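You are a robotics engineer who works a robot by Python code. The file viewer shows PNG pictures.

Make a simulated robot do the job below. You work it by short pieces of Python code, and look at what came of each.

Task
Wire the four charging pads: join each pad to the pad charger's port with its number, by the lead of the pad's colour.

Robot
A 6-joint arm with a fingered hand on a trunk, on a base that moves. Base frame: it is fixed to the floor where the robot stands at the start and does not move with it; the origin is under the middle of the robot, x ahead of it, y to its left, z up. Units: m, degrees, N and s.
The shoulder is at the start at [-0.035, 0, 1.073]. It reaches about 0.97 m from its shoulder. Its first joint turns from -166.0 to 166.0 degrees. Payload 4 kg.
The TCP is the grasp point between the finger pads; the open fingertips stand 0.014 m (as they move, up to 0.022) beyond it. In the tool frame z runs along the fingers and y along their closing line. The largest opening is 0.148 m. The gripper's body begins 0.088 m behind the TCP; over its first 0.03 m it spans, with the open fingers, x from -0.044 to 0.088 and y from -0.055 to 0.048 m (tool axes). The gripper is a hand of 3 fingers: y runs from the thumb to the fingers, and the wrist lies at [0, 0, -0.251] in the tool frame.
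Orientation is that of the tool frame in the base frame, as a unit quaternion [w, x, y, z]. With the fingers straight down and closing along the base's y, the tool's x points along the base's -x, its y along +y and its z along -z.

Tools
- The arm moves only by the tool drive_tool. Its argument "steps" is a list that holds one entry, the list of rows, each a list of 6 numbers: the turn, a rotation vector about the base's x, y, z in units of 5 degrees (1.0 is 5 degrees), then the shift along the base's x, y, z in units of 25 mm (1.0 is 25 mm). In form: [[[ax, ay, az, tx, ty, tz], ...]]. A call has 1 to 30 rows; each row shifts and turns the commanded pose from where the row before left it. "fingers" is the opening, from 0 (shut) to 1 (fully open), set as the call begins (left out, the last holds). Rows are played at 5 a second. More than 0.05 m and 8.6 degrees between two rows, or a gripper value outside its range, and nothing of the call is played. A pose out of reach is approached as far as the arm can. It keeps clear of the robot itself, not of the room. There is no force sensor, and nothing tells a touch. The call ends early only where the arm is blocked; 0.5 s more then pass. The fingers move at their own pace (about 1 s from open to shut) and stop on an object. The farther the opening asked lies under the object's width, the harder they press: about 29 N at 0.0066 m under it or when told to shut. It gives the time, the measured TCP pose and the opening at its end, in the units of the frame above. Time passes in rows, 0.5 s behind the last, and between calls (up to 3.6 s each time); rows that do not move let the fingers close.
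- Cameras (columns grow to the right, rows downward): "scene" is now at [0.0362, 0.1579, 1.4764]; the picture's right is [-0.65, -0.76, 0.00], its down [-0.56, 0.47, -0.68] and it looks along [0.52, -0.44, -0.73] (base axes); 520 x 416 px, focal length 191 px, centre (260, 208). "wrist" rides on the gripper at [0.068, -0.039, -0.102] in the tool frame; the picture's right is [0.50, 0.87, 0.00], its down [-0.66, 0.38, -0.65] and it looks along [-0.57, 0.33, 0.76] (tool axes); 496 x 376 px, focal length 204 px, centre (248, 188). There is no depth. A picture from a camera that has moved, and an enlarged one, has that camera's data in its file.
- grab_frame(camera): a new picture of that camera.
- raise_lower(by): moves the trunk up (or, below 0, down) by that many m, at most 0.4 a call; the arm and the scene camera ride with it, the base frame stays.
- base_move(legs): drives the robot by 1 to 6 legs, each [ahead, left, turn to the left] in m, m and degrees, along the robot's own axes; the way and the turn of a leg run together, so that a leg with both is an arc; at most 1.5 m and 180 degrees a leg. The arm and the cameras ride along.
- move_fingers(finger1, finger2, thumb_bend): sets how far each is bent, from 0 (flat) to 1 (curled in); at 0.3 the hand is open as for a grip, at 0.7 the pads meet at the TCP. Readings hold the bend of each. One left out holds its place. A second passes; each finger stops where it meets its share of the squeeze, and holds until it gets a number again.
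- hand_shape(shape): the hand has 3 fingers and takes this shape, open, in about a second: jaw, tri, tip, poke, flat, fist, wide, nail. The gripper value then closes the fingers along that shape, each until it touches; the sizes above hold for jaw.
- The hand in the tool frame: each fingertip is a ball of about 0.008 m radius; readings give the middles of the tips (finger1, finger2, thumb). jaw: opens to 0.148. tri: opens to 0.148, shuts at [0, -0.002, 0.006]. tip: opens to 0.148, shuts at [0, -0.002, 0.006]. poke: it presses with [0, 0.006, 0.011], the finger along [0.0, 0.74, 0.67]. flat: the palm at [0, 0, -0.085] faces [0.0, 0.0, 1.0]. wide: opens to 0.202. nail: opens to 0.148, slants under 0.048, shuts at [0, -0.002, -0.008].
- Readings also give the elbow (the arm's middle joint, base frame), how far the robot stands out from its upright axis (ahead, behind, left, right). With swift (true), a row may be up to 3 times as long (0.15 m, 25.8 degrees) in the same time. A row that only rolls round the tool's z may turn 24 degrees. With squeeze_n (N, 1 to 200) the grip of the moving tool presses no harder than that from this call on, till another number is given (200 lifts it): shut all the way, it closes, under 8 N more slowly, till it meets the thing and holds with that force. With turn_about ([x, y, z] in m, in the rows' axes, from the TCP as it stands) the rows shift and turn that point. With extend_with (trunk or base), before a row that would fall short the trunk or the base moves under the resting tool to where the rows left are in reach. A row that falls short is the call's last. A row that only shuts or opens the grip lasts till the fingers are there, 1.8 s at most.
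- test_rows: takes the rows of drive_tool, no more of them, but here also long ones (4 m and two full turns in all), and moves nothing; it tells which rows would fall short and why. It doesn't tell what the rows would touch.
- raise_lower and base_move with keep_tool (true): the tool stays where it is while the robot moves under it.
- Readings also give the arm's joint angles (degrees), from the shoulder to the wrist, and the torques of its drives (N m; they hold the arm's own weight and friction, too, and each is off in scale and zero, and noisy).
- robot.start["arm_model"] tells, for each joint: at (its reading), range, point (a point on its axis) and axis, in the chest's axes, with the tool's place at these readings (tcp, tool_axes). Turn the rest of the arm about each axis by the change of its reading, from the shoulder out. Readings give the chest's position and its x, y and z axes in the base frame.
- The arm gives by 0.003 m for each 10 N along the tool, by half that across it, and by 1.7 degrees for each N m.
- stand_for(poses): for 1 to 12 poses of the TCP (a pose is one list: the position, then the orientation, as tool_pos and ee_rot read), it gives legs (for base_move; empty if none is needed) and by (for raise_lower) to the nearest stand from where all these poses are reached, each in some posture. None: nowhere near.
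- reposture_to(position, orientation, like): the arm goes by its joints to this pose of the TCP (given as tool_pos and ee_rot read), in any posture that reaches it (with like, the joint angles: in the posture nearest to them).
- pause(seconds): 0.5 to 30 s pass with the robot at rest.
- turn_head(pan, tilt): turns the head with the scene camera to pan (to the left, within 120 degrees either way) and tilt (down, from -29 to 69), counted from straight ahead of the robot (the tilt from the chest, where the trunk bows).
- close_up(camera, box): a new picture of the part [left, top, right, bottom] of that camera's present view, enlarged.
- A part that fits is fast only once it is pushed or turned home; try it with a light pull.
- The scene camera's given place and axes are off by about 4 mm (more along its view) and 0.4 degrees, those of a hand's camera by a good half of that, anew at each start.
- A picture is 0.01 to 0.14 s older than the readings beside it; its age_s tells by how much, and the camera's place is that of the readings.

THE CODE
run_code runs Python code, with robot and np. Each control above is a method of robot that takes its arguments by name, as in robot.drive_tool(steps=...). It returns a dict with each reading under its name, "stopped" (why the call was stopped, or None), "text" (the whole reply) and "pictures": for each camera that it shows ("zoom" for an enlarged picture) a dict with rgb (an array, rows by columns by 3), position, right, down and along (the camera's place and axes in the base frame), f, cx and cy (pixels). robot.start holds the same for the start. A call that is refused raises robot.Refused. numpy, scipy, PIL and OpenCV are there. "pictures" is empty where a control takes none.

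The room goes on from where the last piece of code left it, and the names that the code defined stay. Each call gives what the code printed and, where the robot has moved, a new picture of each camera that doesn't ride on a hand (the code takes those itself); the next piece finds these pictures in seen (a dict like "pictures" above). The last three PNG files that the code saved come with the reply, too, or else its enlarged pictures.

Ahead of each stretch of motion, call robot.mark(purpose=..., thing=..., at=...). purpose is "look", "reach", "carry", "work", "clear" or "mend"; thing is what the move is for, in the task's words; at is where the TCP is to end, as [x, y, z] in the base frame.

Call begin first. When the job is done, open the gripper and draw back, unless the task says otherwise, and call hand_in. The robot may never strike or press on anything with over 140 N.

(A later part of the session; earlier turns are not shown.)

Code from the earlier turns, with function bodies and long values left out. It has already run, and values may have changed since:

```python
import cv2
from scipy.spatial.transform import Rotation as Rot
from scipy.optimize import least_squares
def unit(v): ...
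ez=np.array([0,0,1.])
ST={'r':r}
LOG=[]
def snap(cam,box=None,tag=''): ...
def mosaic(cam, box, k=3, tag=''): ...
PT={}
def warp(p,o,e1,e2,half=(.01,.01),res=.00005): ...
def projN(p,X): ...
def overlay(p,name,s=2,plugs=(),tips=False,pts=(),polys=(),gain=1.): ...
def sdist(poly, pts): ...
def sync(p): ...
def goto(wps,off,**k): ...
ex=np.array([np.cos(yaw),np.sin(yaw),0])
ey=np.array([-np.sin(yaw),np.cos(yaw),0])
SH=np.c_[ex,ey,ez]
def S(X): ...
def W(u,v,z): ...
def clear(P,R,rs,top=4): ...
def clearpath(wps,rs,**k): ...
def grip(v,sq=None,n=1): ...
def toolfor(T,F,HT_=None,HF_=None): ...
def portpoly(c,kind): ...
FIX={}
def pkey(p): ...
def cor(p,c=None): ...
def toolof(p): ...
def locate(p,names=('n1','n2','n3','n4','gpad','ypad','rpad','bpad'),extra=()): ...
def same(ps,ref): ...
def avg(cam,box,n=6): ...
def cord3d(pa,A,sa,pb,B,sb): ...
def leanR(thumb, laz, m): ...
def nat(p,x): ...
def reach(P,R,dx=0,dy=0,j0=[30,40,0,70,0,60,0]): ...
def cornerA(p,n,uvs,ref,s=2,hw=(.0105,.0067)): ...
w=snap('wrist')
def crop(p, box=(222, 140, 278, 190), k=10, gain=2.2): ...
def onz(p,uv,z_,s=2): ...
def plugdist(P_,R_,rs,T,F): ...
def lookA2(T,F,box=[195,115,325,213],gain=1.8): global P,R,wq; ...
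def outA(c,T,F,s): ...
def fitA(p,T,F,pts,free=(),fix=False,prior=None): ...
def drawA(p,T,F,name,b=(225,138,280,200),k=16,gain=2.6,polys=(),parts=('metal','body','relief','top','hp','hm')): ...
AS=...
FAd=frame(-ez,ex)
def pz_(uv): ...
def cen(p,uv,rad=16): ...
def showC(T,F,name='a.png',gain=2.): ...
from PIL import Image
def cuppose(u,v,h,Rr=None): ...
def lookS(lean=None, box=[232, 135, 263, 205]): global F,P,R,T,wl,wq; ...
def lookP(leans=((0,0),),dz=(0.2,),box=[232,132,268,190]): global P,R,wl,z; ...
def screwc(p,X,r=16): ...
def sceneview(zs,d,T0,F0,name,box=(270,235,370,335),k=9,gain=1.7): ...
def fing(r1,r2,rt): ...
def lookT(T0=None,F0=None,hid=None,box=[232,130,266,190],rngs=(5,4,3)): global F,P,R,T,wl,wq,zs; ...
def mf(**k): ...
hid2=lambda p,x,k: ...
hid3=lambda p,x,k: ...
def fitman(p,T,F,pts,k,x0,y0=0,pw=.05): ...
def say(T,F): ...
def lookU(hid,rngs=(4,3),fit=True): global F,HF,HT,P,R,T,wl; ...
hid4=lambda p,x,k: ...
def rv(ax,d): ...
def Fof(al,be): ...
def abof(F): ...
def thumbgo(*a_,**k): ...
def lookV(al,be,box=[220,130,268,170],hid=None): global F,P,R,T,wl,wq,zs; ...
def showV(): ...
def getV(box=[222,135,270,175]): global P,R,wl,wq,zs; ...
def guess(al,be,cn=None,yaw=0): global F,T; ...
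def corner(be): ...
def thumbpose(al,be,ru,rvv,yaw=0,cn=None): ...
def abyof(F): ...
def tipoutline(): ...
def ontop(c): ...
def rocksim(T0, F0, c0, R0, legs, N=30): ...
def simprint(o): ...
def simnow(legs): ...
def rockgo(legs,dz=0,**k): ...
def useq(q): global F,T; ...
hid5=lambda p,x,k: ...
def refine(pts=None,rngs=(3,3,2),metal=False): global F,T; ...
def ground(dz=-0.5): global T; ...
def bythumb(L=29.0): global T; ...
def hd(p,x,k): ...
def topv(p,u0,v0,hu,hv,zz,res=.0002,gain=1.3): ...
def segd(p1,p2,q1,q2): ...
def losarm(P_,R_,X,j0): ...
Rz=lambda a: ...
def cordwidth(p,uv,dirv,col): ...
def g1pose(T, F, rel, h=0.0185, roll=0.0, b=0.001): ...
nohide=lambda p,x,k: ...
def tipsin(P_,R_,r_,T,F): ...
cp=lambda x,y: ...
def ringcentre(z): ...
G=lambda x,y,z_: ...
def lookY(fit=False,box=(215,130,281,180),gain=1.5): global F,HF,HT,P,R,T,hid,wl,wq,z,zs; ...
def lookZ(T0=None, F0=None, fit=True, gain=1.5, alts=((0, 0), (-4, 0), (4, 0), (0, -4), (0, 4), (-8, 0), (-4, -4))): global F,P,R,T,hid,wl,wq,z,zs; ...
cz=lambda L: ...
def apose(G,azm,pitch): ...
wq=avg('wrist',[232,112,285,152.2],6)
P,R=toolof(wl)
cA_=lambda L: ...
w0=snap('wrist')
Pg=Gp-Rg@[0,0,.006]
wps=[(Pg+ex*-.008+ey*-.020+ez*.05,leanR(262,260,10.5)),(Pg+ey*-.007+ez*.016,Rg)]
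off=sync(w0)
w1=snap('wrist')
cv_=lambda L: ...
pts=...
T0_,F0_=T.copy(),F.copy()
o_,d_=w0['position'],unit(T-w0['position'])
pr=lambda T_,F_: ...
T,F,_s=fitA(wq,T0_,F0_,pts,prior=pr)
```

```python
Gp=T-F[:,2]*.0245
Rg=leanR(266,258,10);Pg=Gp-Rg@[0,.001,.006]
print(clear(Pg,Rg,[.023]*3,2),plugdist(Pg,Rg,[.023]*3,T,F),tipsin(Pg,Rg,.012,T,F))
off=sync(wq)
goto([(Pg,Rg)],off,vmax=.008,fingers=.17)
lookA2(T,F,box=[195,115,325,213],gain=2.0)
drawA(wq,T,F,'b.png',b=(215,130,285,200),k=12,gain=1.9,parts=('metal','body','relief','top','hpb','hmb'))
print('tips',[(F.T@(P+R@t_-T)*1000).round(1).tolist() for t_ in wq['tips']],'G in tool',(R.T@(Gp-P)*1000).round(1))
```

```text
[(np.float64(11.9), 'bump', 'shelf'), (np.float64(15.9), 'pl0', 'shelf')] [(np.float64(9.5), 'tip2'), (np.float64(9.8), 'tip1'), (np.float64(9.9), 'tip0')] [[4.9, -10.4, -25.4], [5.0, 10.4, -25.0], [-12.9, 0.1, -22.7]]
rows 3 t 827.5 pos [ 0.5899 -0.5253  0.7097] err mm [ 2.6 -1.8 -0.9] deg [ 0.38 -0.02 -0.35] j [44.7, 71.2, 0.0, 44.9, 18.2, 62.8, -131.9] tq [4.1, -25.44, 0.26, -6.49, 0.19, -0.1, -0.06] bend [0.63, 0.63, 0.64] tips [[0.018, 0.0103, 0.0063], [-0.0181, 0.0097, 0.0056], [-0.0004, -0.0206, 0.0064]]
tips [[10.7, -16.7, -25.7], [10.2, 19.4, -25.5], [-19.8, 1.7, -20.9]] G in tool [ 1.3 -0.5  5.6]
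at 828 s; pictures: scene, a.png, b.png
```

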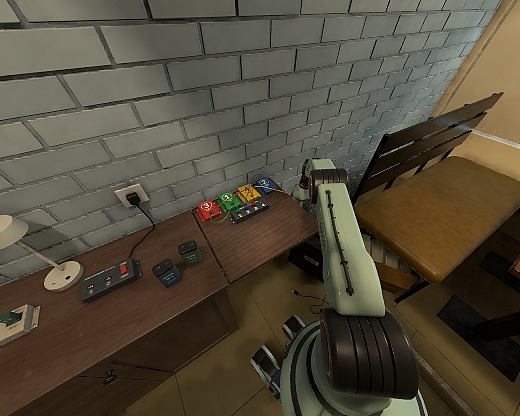

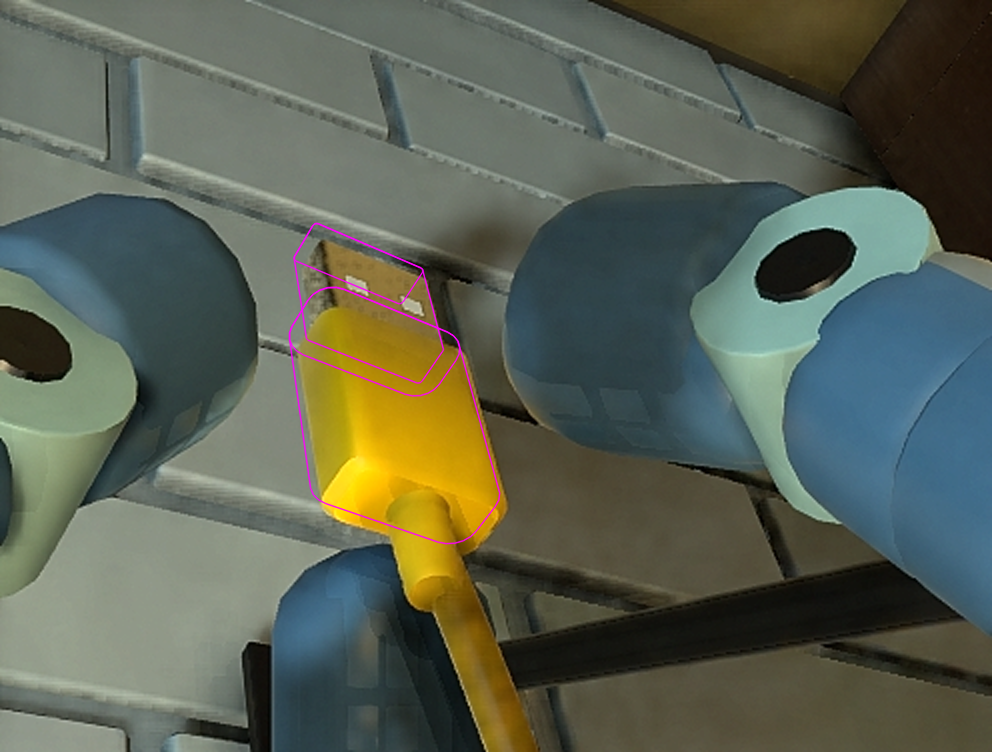

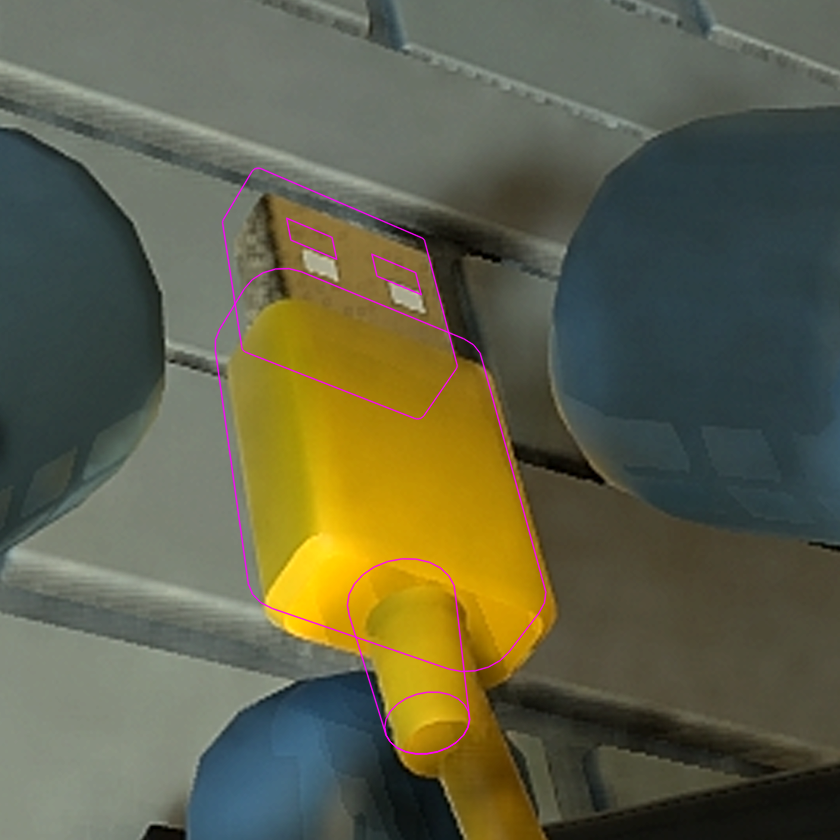

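```python
cv_=lambda L:[(215+x/12,130+y/12) for x,y in L]
pts={'metal':cv_([(268,194),(250,220),(234,250),(240,310),(350,228),(437,266),(448,320)]),
     'body':cv_([(228,370),(245,490),(266,610),(300,640),(556,615),(545,645),(525,490),(494,380),(250,322)]),
     'relief':cv_([(380,700),(398,760),(463,640)]),
     'hpb':cv_([(302,250),(333,259),(340,282),(308,271)]),'hmb':cv_([(388,283),(419,292),(426,315),(394,304)])}
Hh=outA(cor(wq),T,F,AS);print(nat(wq,Hh['hpb']).mean(0),nat(wq,Hh['hmb']).mean(0),np.mean(pts['hpb'],0))
if np.linalg.norm(nat(wq,Hh['hpb']).mean(0)-np.mean(pts['hpb'],0))>np.linalg.norm(nat(wq,Hh['hmb']).mean(0)-np.mean(pts['hpb'],0)): pts['hpb'],pts['hmb']=pts['hmb'],pts['hpb']
T1,F1,_s=fitA(wq,T,F,pts,prior=lambda T_,F_:(F_[:,2]+ez)[:2]*15)
print(S(T1).round(4),(SH.T@F1).round(3))
drawA(wq,T1,F1,'b.png',b=(215,130,285,200),k=12,gain=1.9,parts=('metal','body','relief','top','hpb','hmb'))
print('tips',[(F1.T@(P+R@t_-T1)*1000).round(1).tolist() for t_ in wq['tips']],'G in tool',(R.T@(T1-F1[:,2]*.0245-P)*1000).round(1))
```

```text
[248.038  152.8682] [240.9657 149.895 ] [241.7292 152.125 ]
rms 0.64
[ 0.6551 -0.439   0.678 ] [[ 0.047  0.998  0.043]
 [ 0.998 -0.048  0.031]
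 [ 0.033  0.042 -0.999]]
tips [[9.7, -17.9, -26.0], [8.0, 18.2, -25.9], [-21.4, -0.4, -21.1]] G in tool [-0.2  1.   6.1]
at 828 s; pictures: b.png
```

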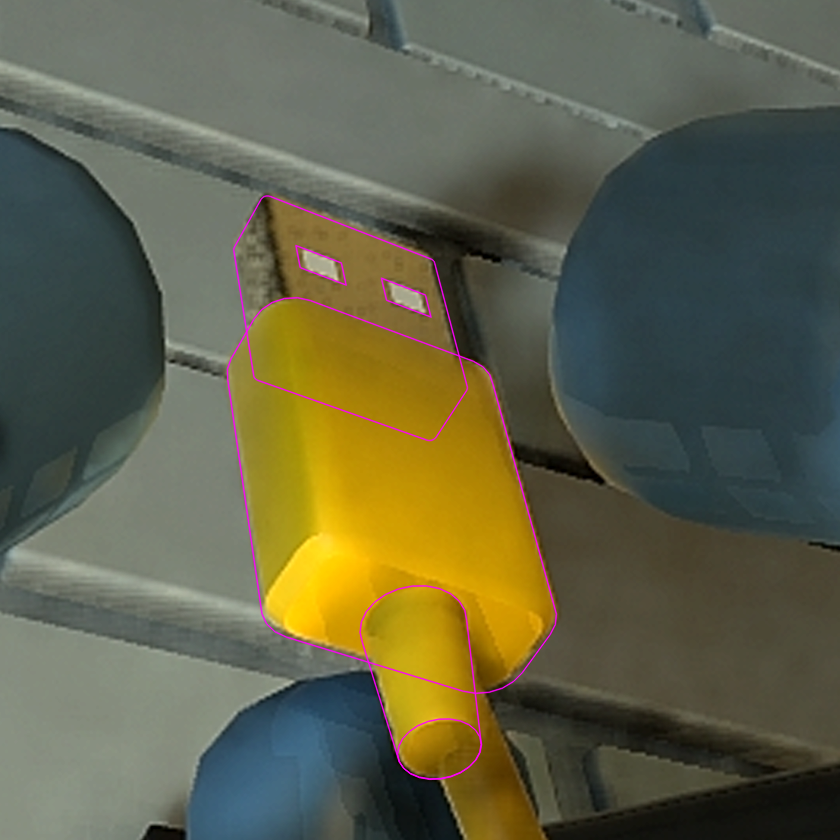

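```python
T,F=T1,F1
grip(0,6,7)
lookA2(T,F,box=[195,115,325,213],gain=2.0)
Image.fromarray(crop(wq,(220,135,285,200),13,1.9)).save('b.png')
```

```text
None t 829.9 pos [0.5897, -0.5254, 0.7099] width 0.0057 bend [0.69, 0.7, 0.69] tips [[0.0099, 0.005, 0.0047], [-0.0078, 0.0033, 0.0048], [0.0003, -0.0084, 0.0047]] tq [3.83, -24.95, 0.05, -6.71, 0.13, -0.01, -0.02]
at 830 s; pictures: scene, a.png, b.png
```

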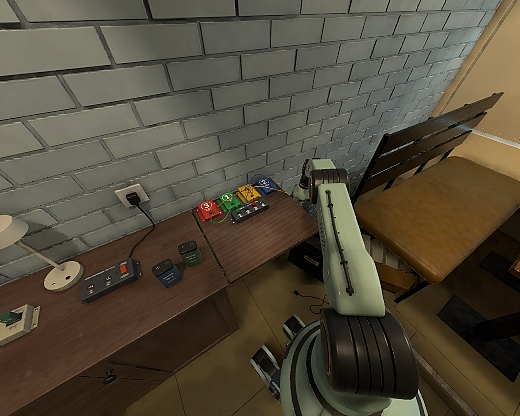

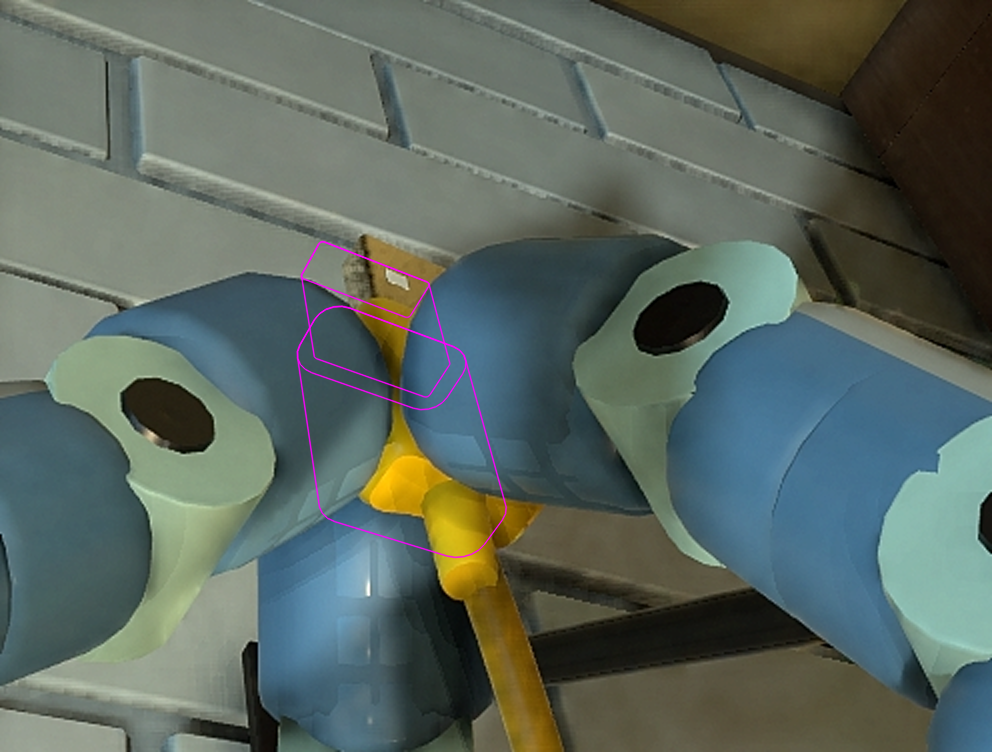

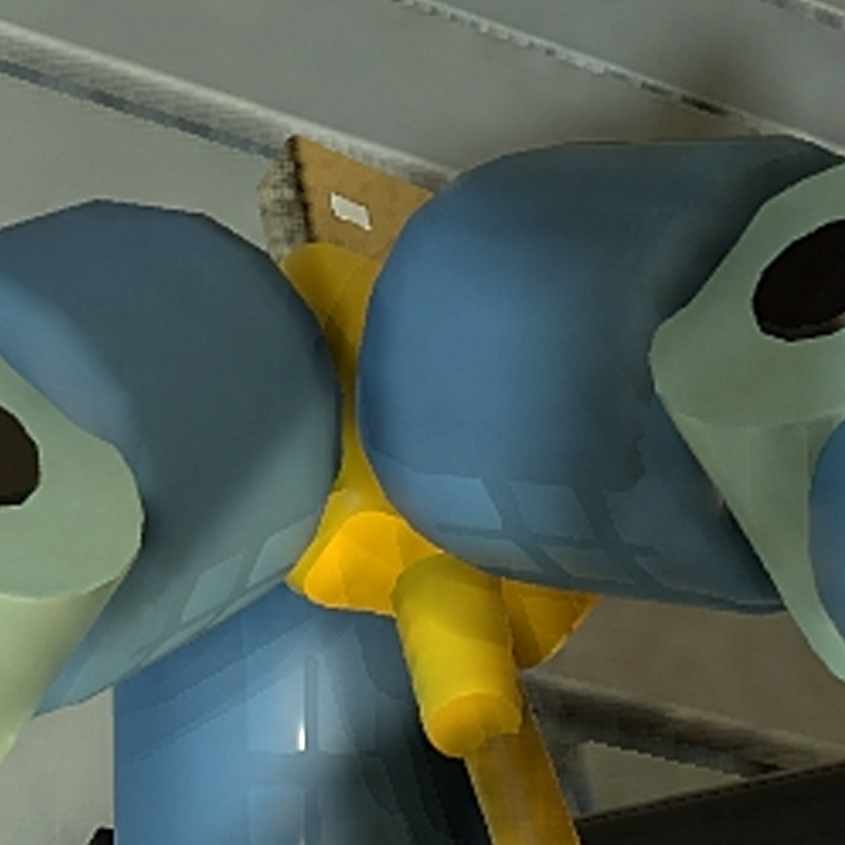

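```python
cv_=lambda L:[(220+x/13,135+y/13) for x,y in L]
hole=cv_([(331,192),(363,205),(371,230),(336,217)])
pts={'metal':cv_([(294,135),(276,160),(259,188),(265,240),(360,162),(425,190)]),
     'body':cv_([(287,580),(330,608),(380,613),(598,600),(565,645),(530,668)]),
     'relief':cv_([(398,625),(410,680),(428,742),(455,757),(521,715),(514,640)]),'hmb':hole}
Tg=T+R@np.array([0,.004,0])
T1,F1,_s=fitA(wq,Tg,F,pts,prior=lambda T_,F_:np.r_[(F_.T@(P+R@wq['tips'][0]-T_)+F_.T@(P+R@wq['tips'][1]-T_))[1]*1000*.7])
print(S(T1).round(4),(SH.T@F1).round(3))
drawA(wq,T1,F1,'b.png',b=(220,135,285,200),k=13,gain=1.9,parts=('metal','body','relief','top','hpb','hmb'))
print('tips',[(F1.T@(P+R@t_-T1)*1000).round(1).tolist() for t_ in wq['tips']],'HT',(R.T@(T1-P)*1000).round(1),(R.T@F1).round(3))
```

```text
rms 0.92
[ 0.6536 -0.4354  0.6772] [[ 0.067  0.997  0.043]
 [ 0.996 -0.069  0.055]
 [ 0.058  0.039 -0.998]]
tips [[0.8, -8.5, -27.7], [-1.0, 9.2, -27.1], [-12.6, 1.0, -25.9]] HT [ 0.9  1.  32. ] [[ 0.005 -1.    -0.018]
 [ 0.993  0.007 -0.119]
 [ 0.119 -0.018  0.993]]
at 830 s; pictures: b.png
```

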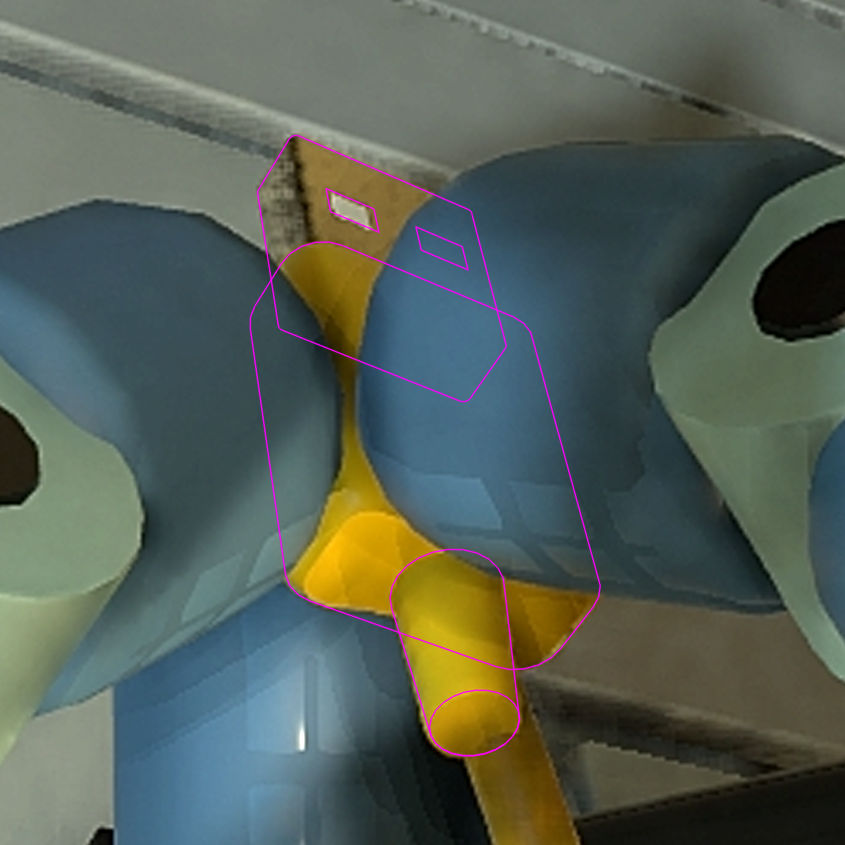

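```python
T,F=T1,F1;HT=R.T@(T-P);HF=R.T@F
PORT=PT['p4'].copy();SLOT=PORT.copy()
off=sync(wq)
Pa,Ra=toolfor(W(.648,-.442,.76),F);Pb,Rb=toolfor(W(.632,-.436,.842),FAd);Pc,Rc=toolfor(W(.603,-.375,.885),FAd);Pd,Rd=toolfor(W(.592,-.30,.892),FAd)
wps=[(Pa,Ra),(Pb,Rb),(Pc,Rc),(Pd,Rd)]
print(clearpath([(p_+off[0],off[1]@R_) for p_,R_ in wps],[.01]*3,vmax=.02))
Pe,Re=toolfor(PORT+ez*.024,FAd);print(reach(Pe,Re,j0=ST['r']['joint angles']),clear(Pe,Re,[.01]*3,2))
robot.mark(purpose='carry',thing='yellow lead, USB-A plug to charger port 4',at=[float(x) for x in toolfor(PORT,FAd)[0]])
goto(wps,off,vmax=.02)
sm=mosaic('scene',[205,130,335,240],7);Image.fromarray(np.clip(sm['rgb']*1.5,0,255).astype(np.uint8)).save('a.png')
w1=snap('wrist');Image.fromarray(cv2.resize(np.clip(w1['rgb']*1.5,0,255).astype(np.uint8),None,fx=2,fy=2,interpolation=cv2.INTER_CUBIC)).save('c.png')
```

```text
[(np.float64(9.8), 'mj0', 'shelf', 1), (np.float64(10.0), 'mj0', 'shelf', 2), (np.float64(10.9), 'bump', 'shelf', 0)]
([28.0, 40.0, 0.0, 73.0, 12.0, 62.0, -116.0], np.float64(0.0)) [(np.float64(34.1), 'tip0', 'rAr'), (np.float64(34.3), 'tip1', 'rAr')]
rows 17 t 833.8 pos [ 0.5476 -0.3808  0.9248] err mm [ 1.4 -1.3 -0.9] deg [ 0.24 -0.05 -0.27] j [37.7, 29.8, 0.0, 88.1, 13.3, 59.4, -126.6] tq [2.91, -18.62, 0.33, -6.38, 0.11, 0.03, 0.0] bend [0.69, 0.7, 0.69] tips [[0.0099, 0.005, 0.0047], [-0.0078, 0.0033, 0.0048], [0.0003, -0.0084, 0.0047]]
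at 834 s; pictures: scene, a.png, c.png
```

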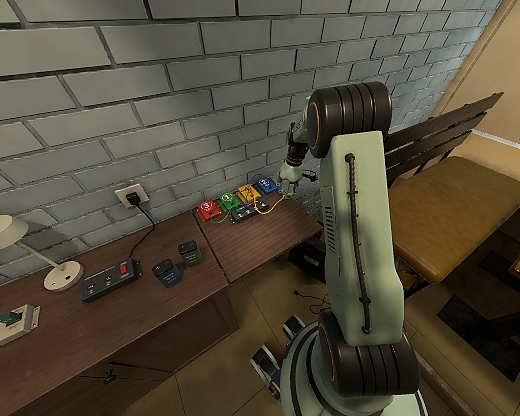

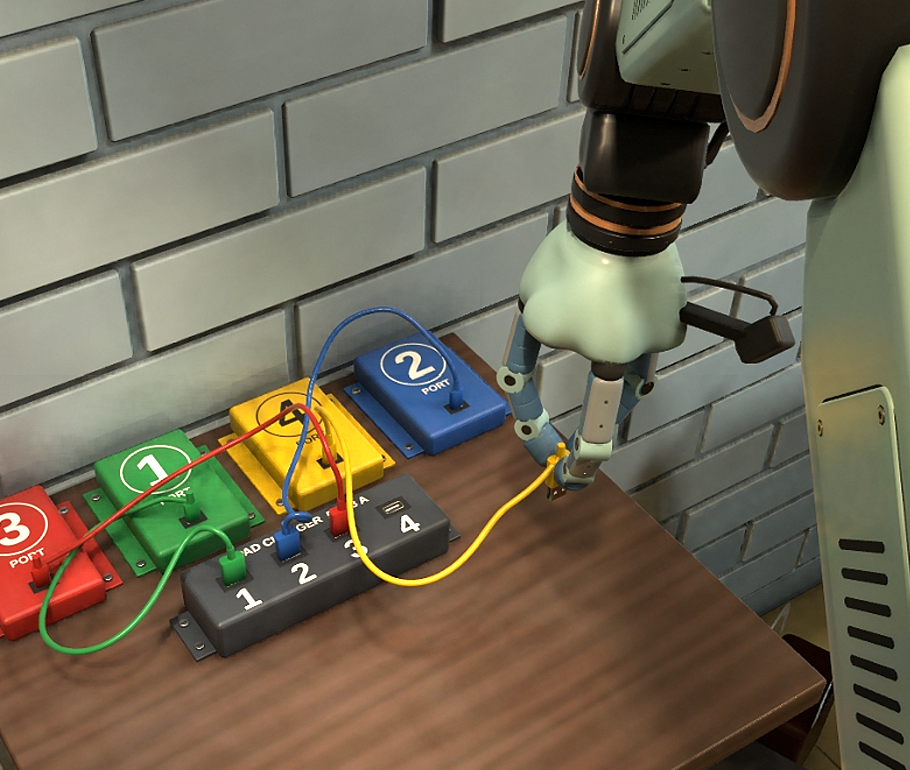

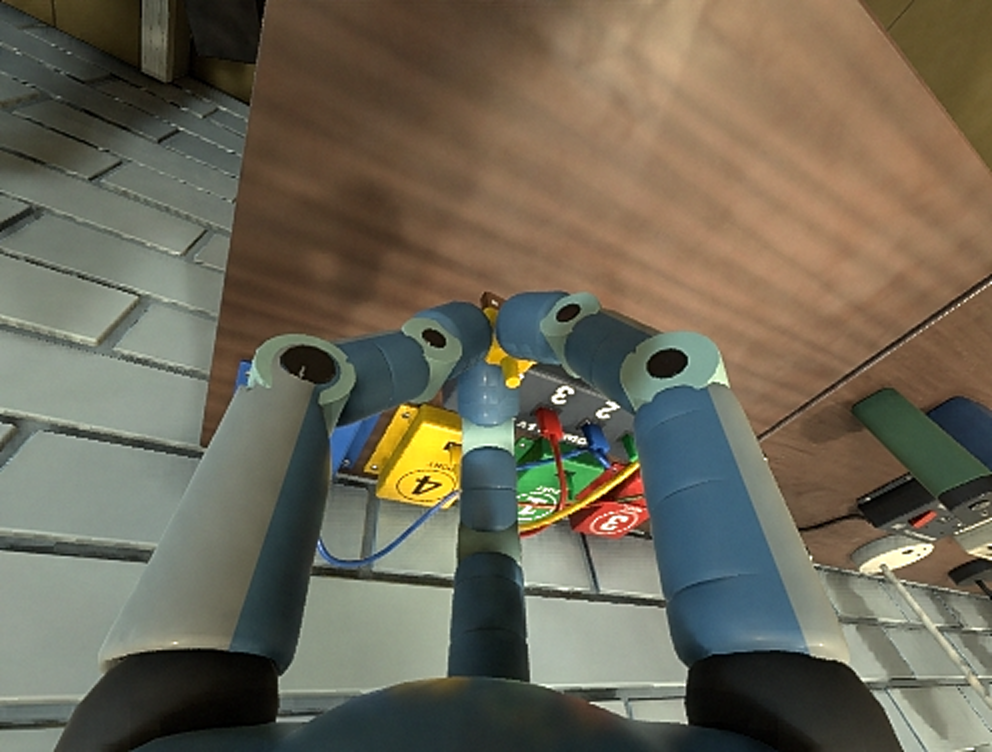

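```python
wl=mosaic('wrist',[200,130,360,290],5,'loc');Image.fromarray(np.clip(wl['rgb']*1.6,0,255).astype(np.uint8)).save('c.png')
sm=mosaic('scene',[238,175,298,222],16);Image.fromarray(np.clip(sm['rgb']*1.5,0,255).astype(np.uint8)).save('a.png')
```

```text
at 834 s; pictures: c.png, a.png
```

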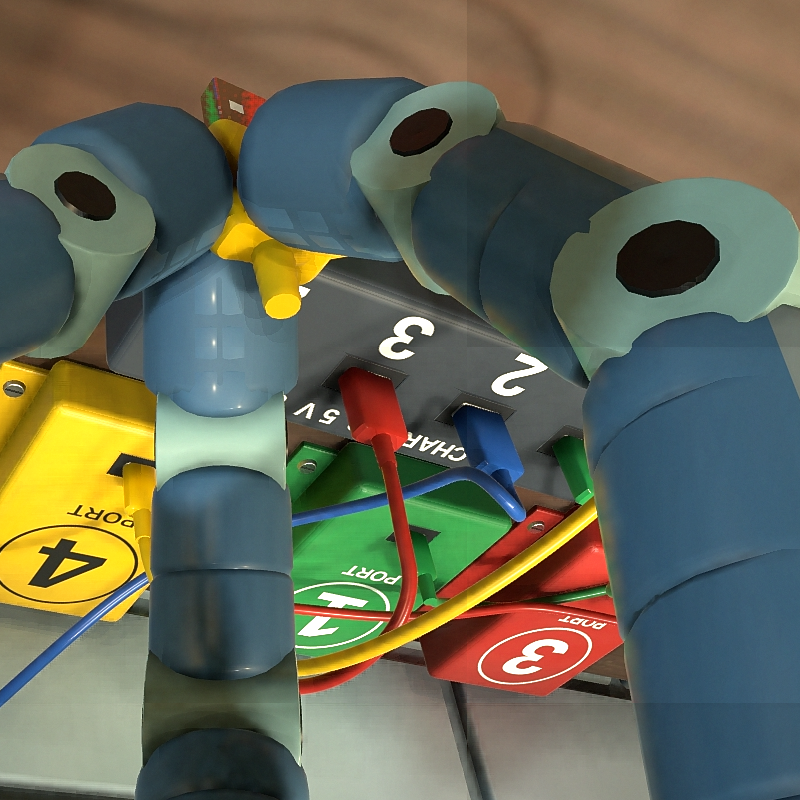

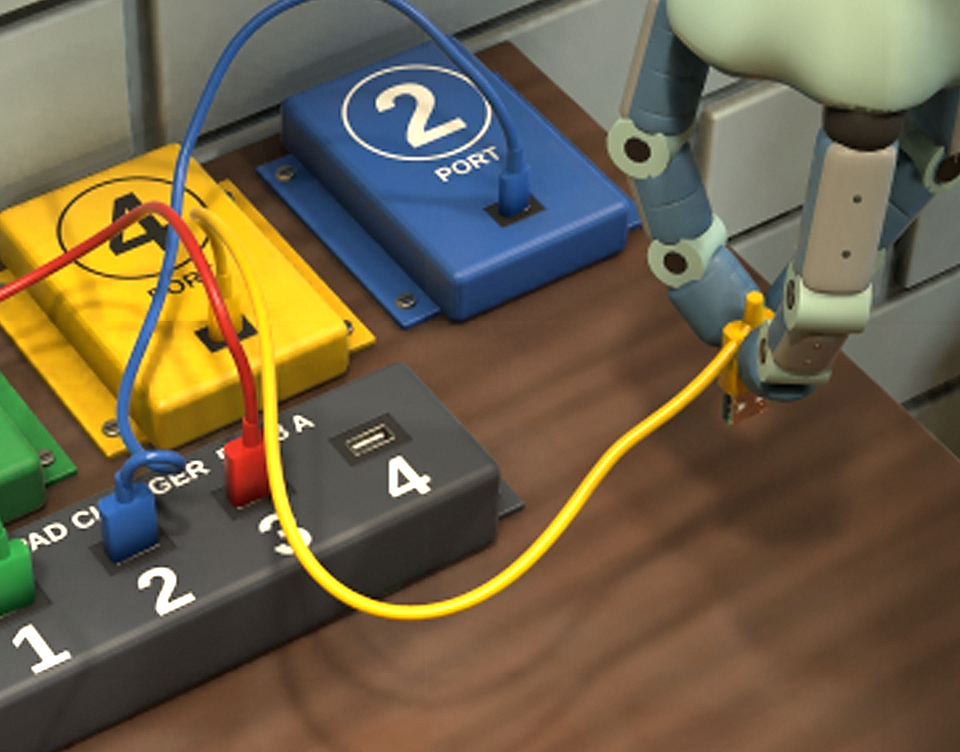

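```python
SB=[(200,215),(222,228),(250,280),(268,360),(272,450),(286,520),(320,578),(370,606),(420,612),(470,598),(520,565),(570,510),(620,448),(680,402),(738,345)]
CYw=cord3d(wl,[(300,668),(350,657),(420,626),(480,590),(540,552),(590,515)],1,sm,SB,1)
for b_ in SB[6:]: print(b_,[S(onz(sm,b_,z_,1)).round(3)[:2].tolist() for z_ in (.88,.90,.92)])
```

```text
(300, 668) [ 0.7197 -0.2124  0.9046] 0.06 24
(350, 657) [ 0.7047 -0.2088  0.9089] 0.14 38
(420, 626) [ 0.6851 -0.2028  0.9101] 0.21 56
(480, 590) [ 0.6701 -0.197   0.9087] 0.07 69
(540, 552) [ 0.6565 -0.1898  0.9056] 0.16 83
(590, 515) [ 0.6453 -0.1833  0.9019] 0.14 95
(320, 578) [[0.612, -0.177], [0.596, -0.168], [0.581, -0.159]]
(370, 606) [[0.596, -0.183], [0.581, -0.173], [0.567, -0.164]]
(420, 612) [[0.588, -0.193], [0.573, -0.183], [0.558, -0.173]]
(470, 598) [[0.585, -0.207], [0.57, -0.196], [0.556, -0.186]]
(520, 565) [[0.587, -0.224], [0.573, -0.213], [0.558, -0.202]]
(570, 510) [[0.596, -0.247], [0.582, -0.235], [0.567, -0.223]]
(620, 448) [[0.608, -0.271], [0.593, -0.259], [0.578, -0.246]]
(680, 402) [[0.614, -0.296], [0.598, -0.282], [0.583, -0.269]]
(738, 345) [[0.623, -0.323], [0.608, -0.309], [0.592, -0.295]]
at 834 s; pictures: none, as the robot has not moved
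```

```python
off=sync(wl)
wps=[toolfor(W(.63,-.272,.905),FAd),toolfor(W(.672,-.246,.897),FAd),toolfor(PORT+ez*.024,FAd)]
goto(wps,off,vmax=.014)
for i in range(3): snap('wrist');LOG.pop()
wl=mosaic('wrist',[150,40,350,220],5,'loc');Image.fromarray(np.clip(wl['rgb']*1.6,0,255).astype(np.uint8)).save('c.png')
sm=mosaic('scene',[215,165,290,230],12);Image.fromarray(np.clip(sm['rgb']*1.5,0,255).astype(np.uint8)).save('a.png')
```

```text
rows 10 t 836.1 pos [ 0.6463 -0.333   0.8896] err mm [ 0.6 -2.2 -2.8] deg [ 0.13 -0.34 -0.41] j [27.9, 40.0, 0.0, 73.3, 12.0, 61.7, -115.6] tq [2.88, -22.45, 0.38, -6.55, 0.14, -0.14, -0.04] bend [0.69, 0.7, 0.69] tips [[0.0099, 0.005, 0.0047], [-0.0078, 0.0033, 0.0048], [0.0003, -0.0084, 0.0047]]
at 836 s; pictures: scene, c.png, a.png
```

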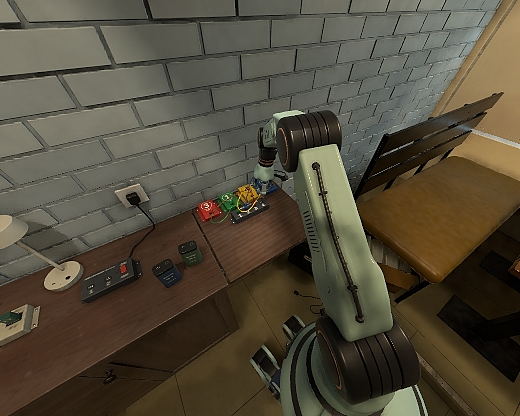

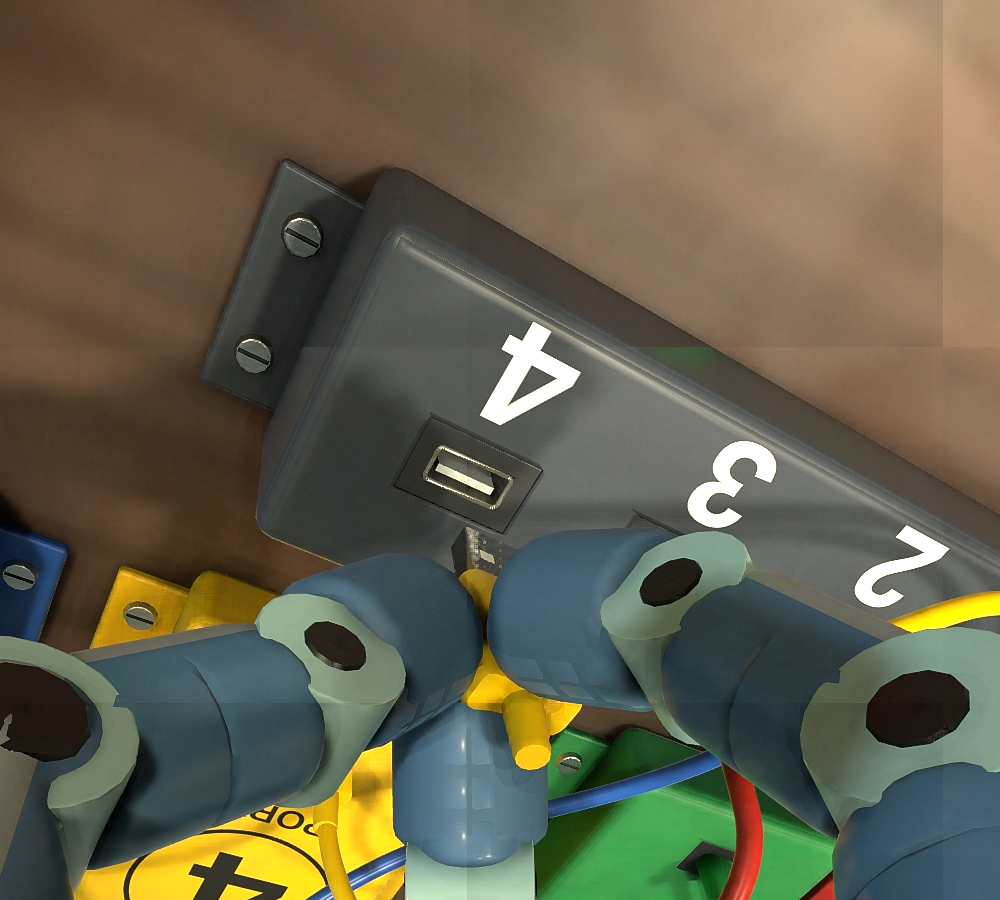

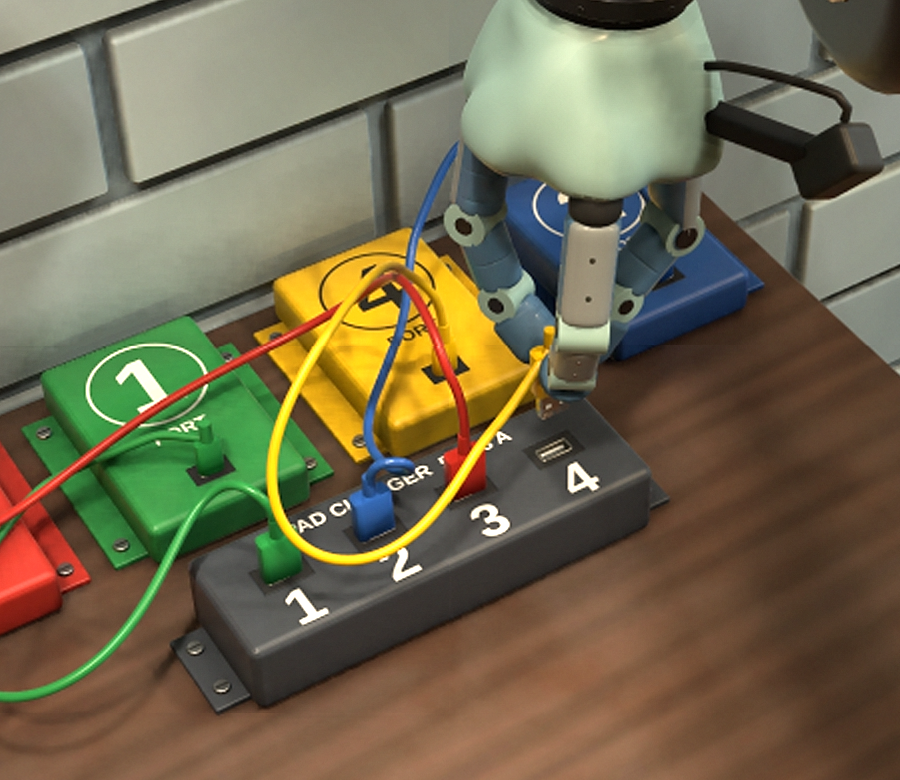

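```python
FIX.pop(pkey(wl),None)
ext=cornerA(wl,'p4',[(432,414),(543.5,467.5),(503,535),(392.5,485.5)],wl,s=1)
locate(wl,names=('n2','n3','n4'),extra=ext)
P,R=toolof(wl);T_,F_=P+R@HT,R@HF;print('tip-port',(S(T_-PORT)*1000).round(2),(SH.T@F_).round(3).tolist())
WREF=wl
PATCH=[('4',PT['n4'],(.009,.0095)),('3',PT['n3'],(.008,.0095)),('s1',onz(wl,(302,236),.8054,1),(.006,.006)),('s2',onz(wl,(254,354),.8054,1),(.006,.006)),('ys',onz(wl,(140,616),.8054,1),(.005,.005))]
print([(n,S(X).round(4)) for n,X,h in PATCH])
wz=avg('wrist',[222,115,287,200],6);same([wz],wl)
drawA(wz,T_,F_,'a.png',b=(222,115,287,200),k=12,gain=2.2,polys=[portpoly(PORT,'A')],parts=('metal','body','relief','top','hpb','hmb'))
im=warp(wl,PORT,-ey,-ex,(.014,.010),.00003);im=np.clip(im*2.,0,255).astype(np.uint8).copy();h_,w__=im.shape[:2]
cv2.rectangle(im,(int(w__/2-.0063/.00003),int(h_/2-.00265/.00003)),(int(w__/2+.0063/.00003),int(h_/2+.00265/.00003)),(0,255,255),1);Image.fromarray(im).save('b.png')
```

```text
located by ['p4', 'p4', 'p4', 'p4', 'n2', 'n3', 'n4'] shift mm [-0.55  1.57  0.77] [-0.06 -0.    0.1 ] res [-0.24  0.19  0.16  0.44  0.06 -0.16 -0.01 -0.09 -0.04 -0.05  0.   -0.09
  0.08 -0.23]
tip-port [-0.81  0.75 23.16] [[-0.002, 1.0, 0.004], [1.0, 0.002, -0.004], [-0.004, 0.004, -1.0]]
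[('4', array([ 0.6642, -0.2394,  0.8365])), ('3', array([ 0.6648, -0.1984,  0.8364])), ('s1', array([ 0.6709, -0.2741,  0.8054])), ('s2', array([ 0.6929, -0.2739,  0.8054])), ('ys', array([ 0.7559, -0.2748,  0.8054]))]
at 836 s; pictures: a.png, b.png
```

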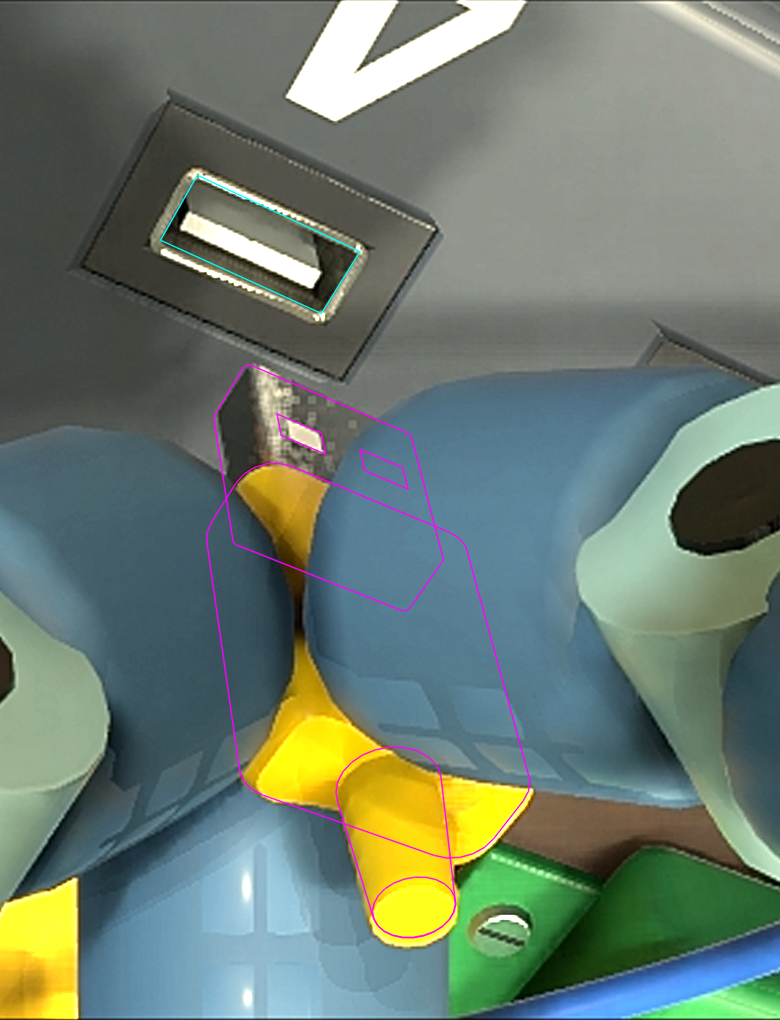

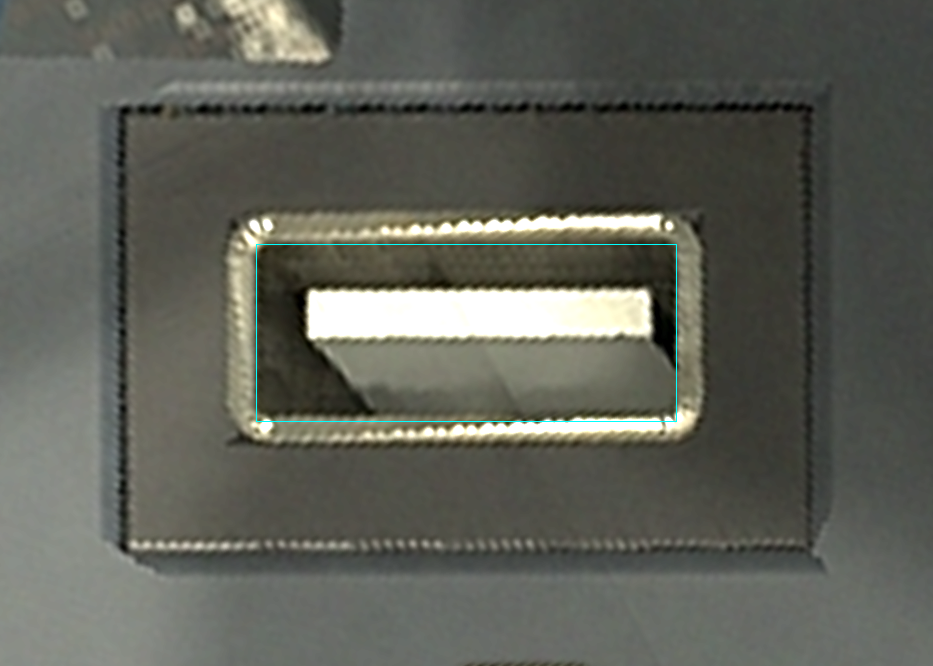

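```python
cv_=lambda L:[(222+x/12,115+y/12) for x,y in L]
pts={'metal':cv_([(252,365),(233,389),(216,413),(222,460),(310,388),(365,412)]),
     'body':cv_([(243,778),(262,798),(300,804),(335,810),(533,792),(515,825),(490,852),(465,860),(238,484),(255,467),(290,467),(325,481)]),
     'relief':cv_([(345,830),(358,880),(373,928),(405,947),(440,940),(458,908),(452,850)]),'hmb':cv_([(283,418),(320,433),(325,453),(288,438)])}
T1,F1,_s=fitA(wz,T_,F_,pts,prior=lambda T_,F_:np.r_[(F_.T@(P+R@wl['tips'][0]-T_)+F_.T@(P+R@wl['tips'][1]-T_))[1]*1000*.7])
print('tip-port',(S(T1-PORT)*1000).round(2),(SH.T@F1).round(3).tolist())
print('tips',[(F1.T@(P+R@t_-T1)*1000).round(1).tolist() for t_ in wl['tips']],'HT',(R.T@(T1-P)*1000).round(1))
drawA(wz,T1,F1,'a.png',b=(222,135,287,200),k=13,gain=1.6,polys=[portpoly(PORT,'A')],parts=('metal','body','relief','top','hpb','hmb'))
s_=snap('scene');u=projN(cor(s_),PORT+ez*.018);sq=avg('scene',[u[0]-8,u[1]-6.4,u[0]+8,u[1]+6.4],8);overlay(sq,'b.png',2,[('A',T1,F1)],polys=[portpoly(PORT,'A')],gain=1.8);overlay(sq,'c.png',2,gain=1.8)
```

```text
rms 1.21
tip-port [-1.29  0.6  23.87] [[0.013, 1.0, -0.002], [1.0, -0.013, -0.004], [-0.005, -0.002, -1.0]]
tips [[0.8, -8.2, -27.0], [-0.7, 9.6, -26.4], [-12.4, 1.6, -25.2]] HT [ 1.4  0.9 31.2]
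at 836 s; pictures: a.png, b.png, c.png
```

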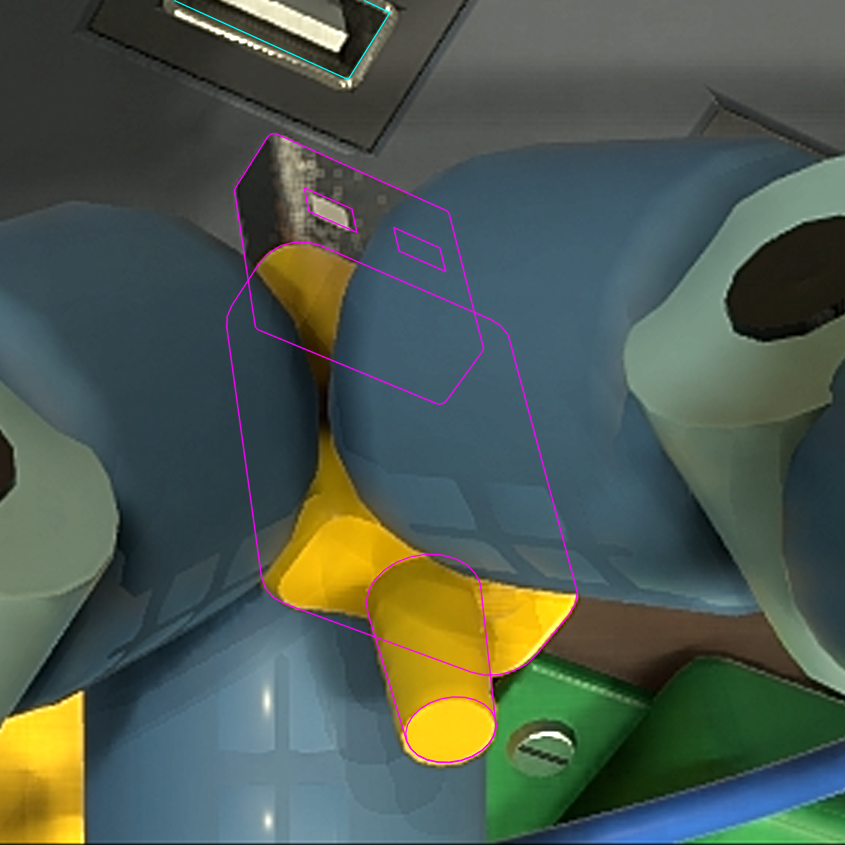

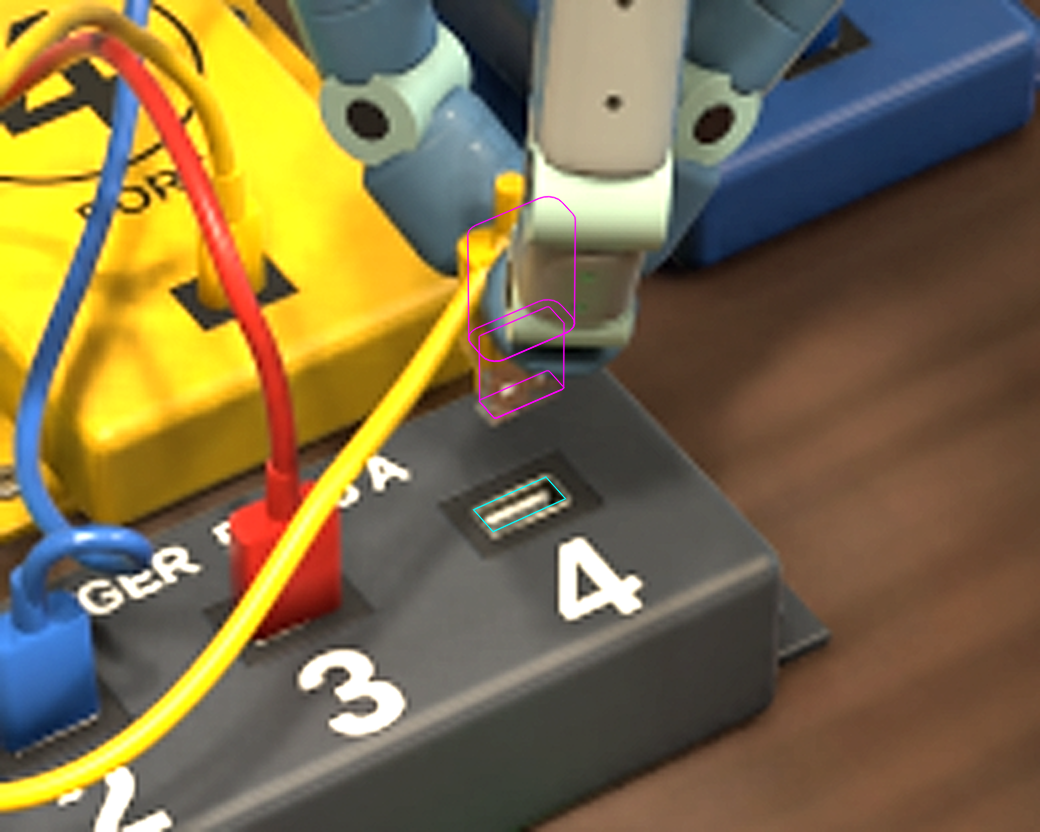

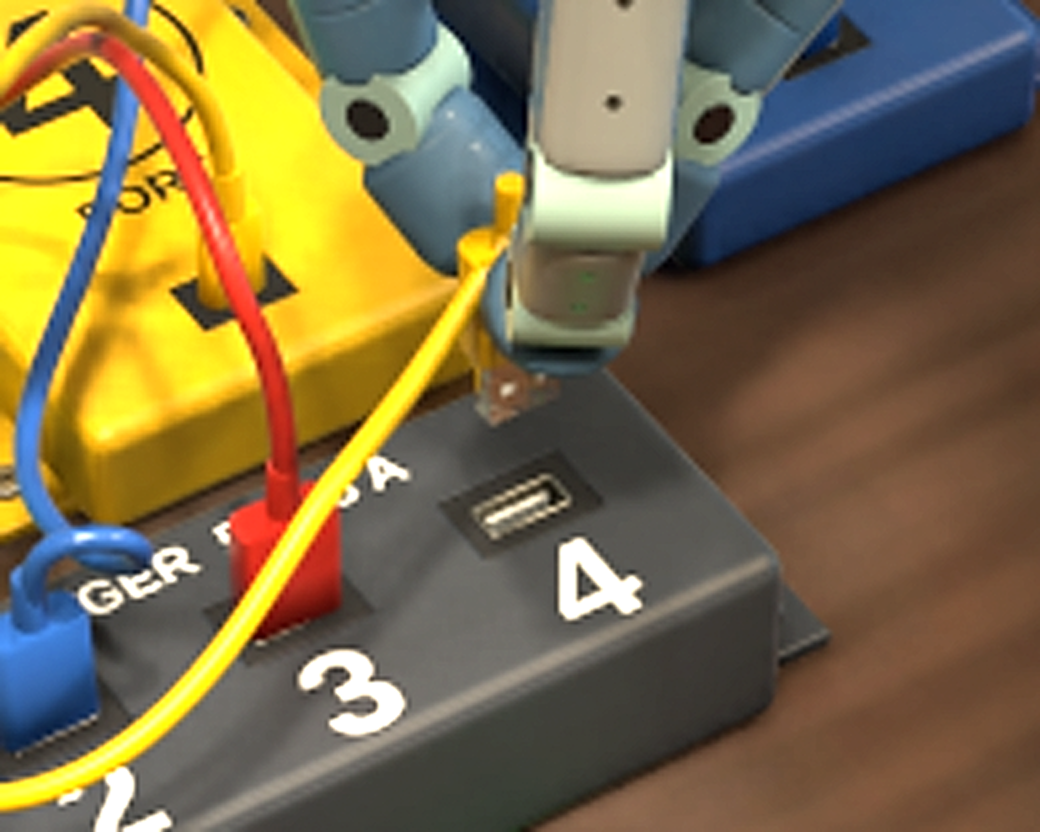

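```python
def fit2(pw,ptsw,ps,ptss,T,F,sc=2,wS=.6,prior=None):
    cw,cs=cor(pw),cor(ps);k=pw['f']/w['f'];E={n:(np.array(v)-[w['cx'],w['cy']])*k+[pw['cx'],pw['cy']] for n,v in ptsw.items()}
    C=np.array([PORT+ey*a*.0105+ex*b*.0067 for a,b in((1,1),(-1,1),(-1,-1),(1,-1))]);d=(np.array(ptss['port'])/sc-projN(cs,C));print('port corner offsets',d.round(1).tolist());d=d.mean(0)
    Es={n:np.array(v)/sc-d for n,v in ptss.items() if n!='port'}
    def un(x):
        Q=Rot.from_rotvec(x[3:6]*.05).as_matrix();Cc=T-F[:,2]*.025;F2=Q@F;return Cc+x[:3]*1e-3+F2[:,2]*.025,F2
    def f(x):
        T_,F_=un(x);H=outA(cw,T_,F_,AS);Hs=outA(cs,T_,F_,AS)
        return np.concatenate([x*.05]+[sdist(H[n],e)*.5 for n,e in E.items()]+[sdist(Hs[n],e)*wS*2 for n,e in Es.items()]+([prior(T_,F_)] if prior else []))
    so=least_squares(f,np.zeros(6),jac=lambda x:np.array([(f(x+e*4e-3)-f(x-e*4e-3))/8e-3 for e in np.eye(6)]).T);print('res',so.fun[6:].round(1));return un(so.x)+(d,)
def drawS(ps,T,F,d,name,sc=2,gain=1.8):
    im=cv2.resize(np.clip(ps['rgb']*gain,0,255).astype(np.uint8),None,fx=sc,fy=sc,interpolation=cv2.INTER_CUBIC);H=outA(cor(ps),T,F,AS)
    for h,col in [(H[n],(255,0,255)) for n in('metal','body','relief')]+[(projN(cor(ps),portpoly(PORT,'A')),(0,255,255))]: cv2.polylines(im,[np.round(((h+d)*sc-.5)*16).astype(np.int32)],True,col,1,cv2.LINE_AA,4)
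    Image.fromarray(im).save(name)
ptss={'port':[(440,508),(559,453),(604,498),(482,556)],'metal':[(477,385),(477,404),(494,423),(525,410),(556,396)],'body':[(458,250),(461,290),(465,330),(470,235)],'relief':[(496,185),(497,215),(508,173),(520,182)]}
T2,F2,dS=fit2(wz,pts,sq,ptss,T1,F1)
print('tip-port',(S(T2-PORT)*1000).round(2),(SH.T@F2).round(3).tolist())
print('tips',[(F2.T@(P+R@t_-T2)*1000).round(1).tolist() for t_ in wl['tips']],'HT',(R.T@(T2-P)*1000).round(1))
drawA(wz,T2,F2,'a.png',b=(222,135,287,200),k=13,gain=1.6,polys=[portpoly(PORT,'A')],parts=('metal','body','relief','top','hpb','hmb'));drawS(sq,T2,F2,dS,'b.png')
```

```text
port corner offsets [[2.7, 2.0], [2.0, 1.6], [-0.3, -3.2], [-0.8, -1.8]]
res [-0.4 -0.9 -0.5 -0.2 -0.2 -0.4  0.4  0.1 -1.2 -2.2  0.5  1.2  1.   0.6
  0.   0.5  0.1  0.   0.8  1.2  1.3  0.8  0.5 -0.3 -0.1 -0.6 -0.2  0.2
  0.2 -0.6 -0.  -1.1 -0.1  0.3  0.7  0.  -1.2 -1.9 -0.4 -2.1 -0.6 -2.9]
tip-port [-0.59  0.92 22.1 ] [[-0.01, 1.0, -0.018], [1.0, 0.009, -0.028], [-0.028, -0.018, -0.999]]
tips [[-0.0, -9.3, -28.6], [-1.9, 8.4, -28.3], [-13.4, 0.1, -26.7]] HT [ 0.7  1.  33. ]
at 836 s; pictures: a.png, b.png
```

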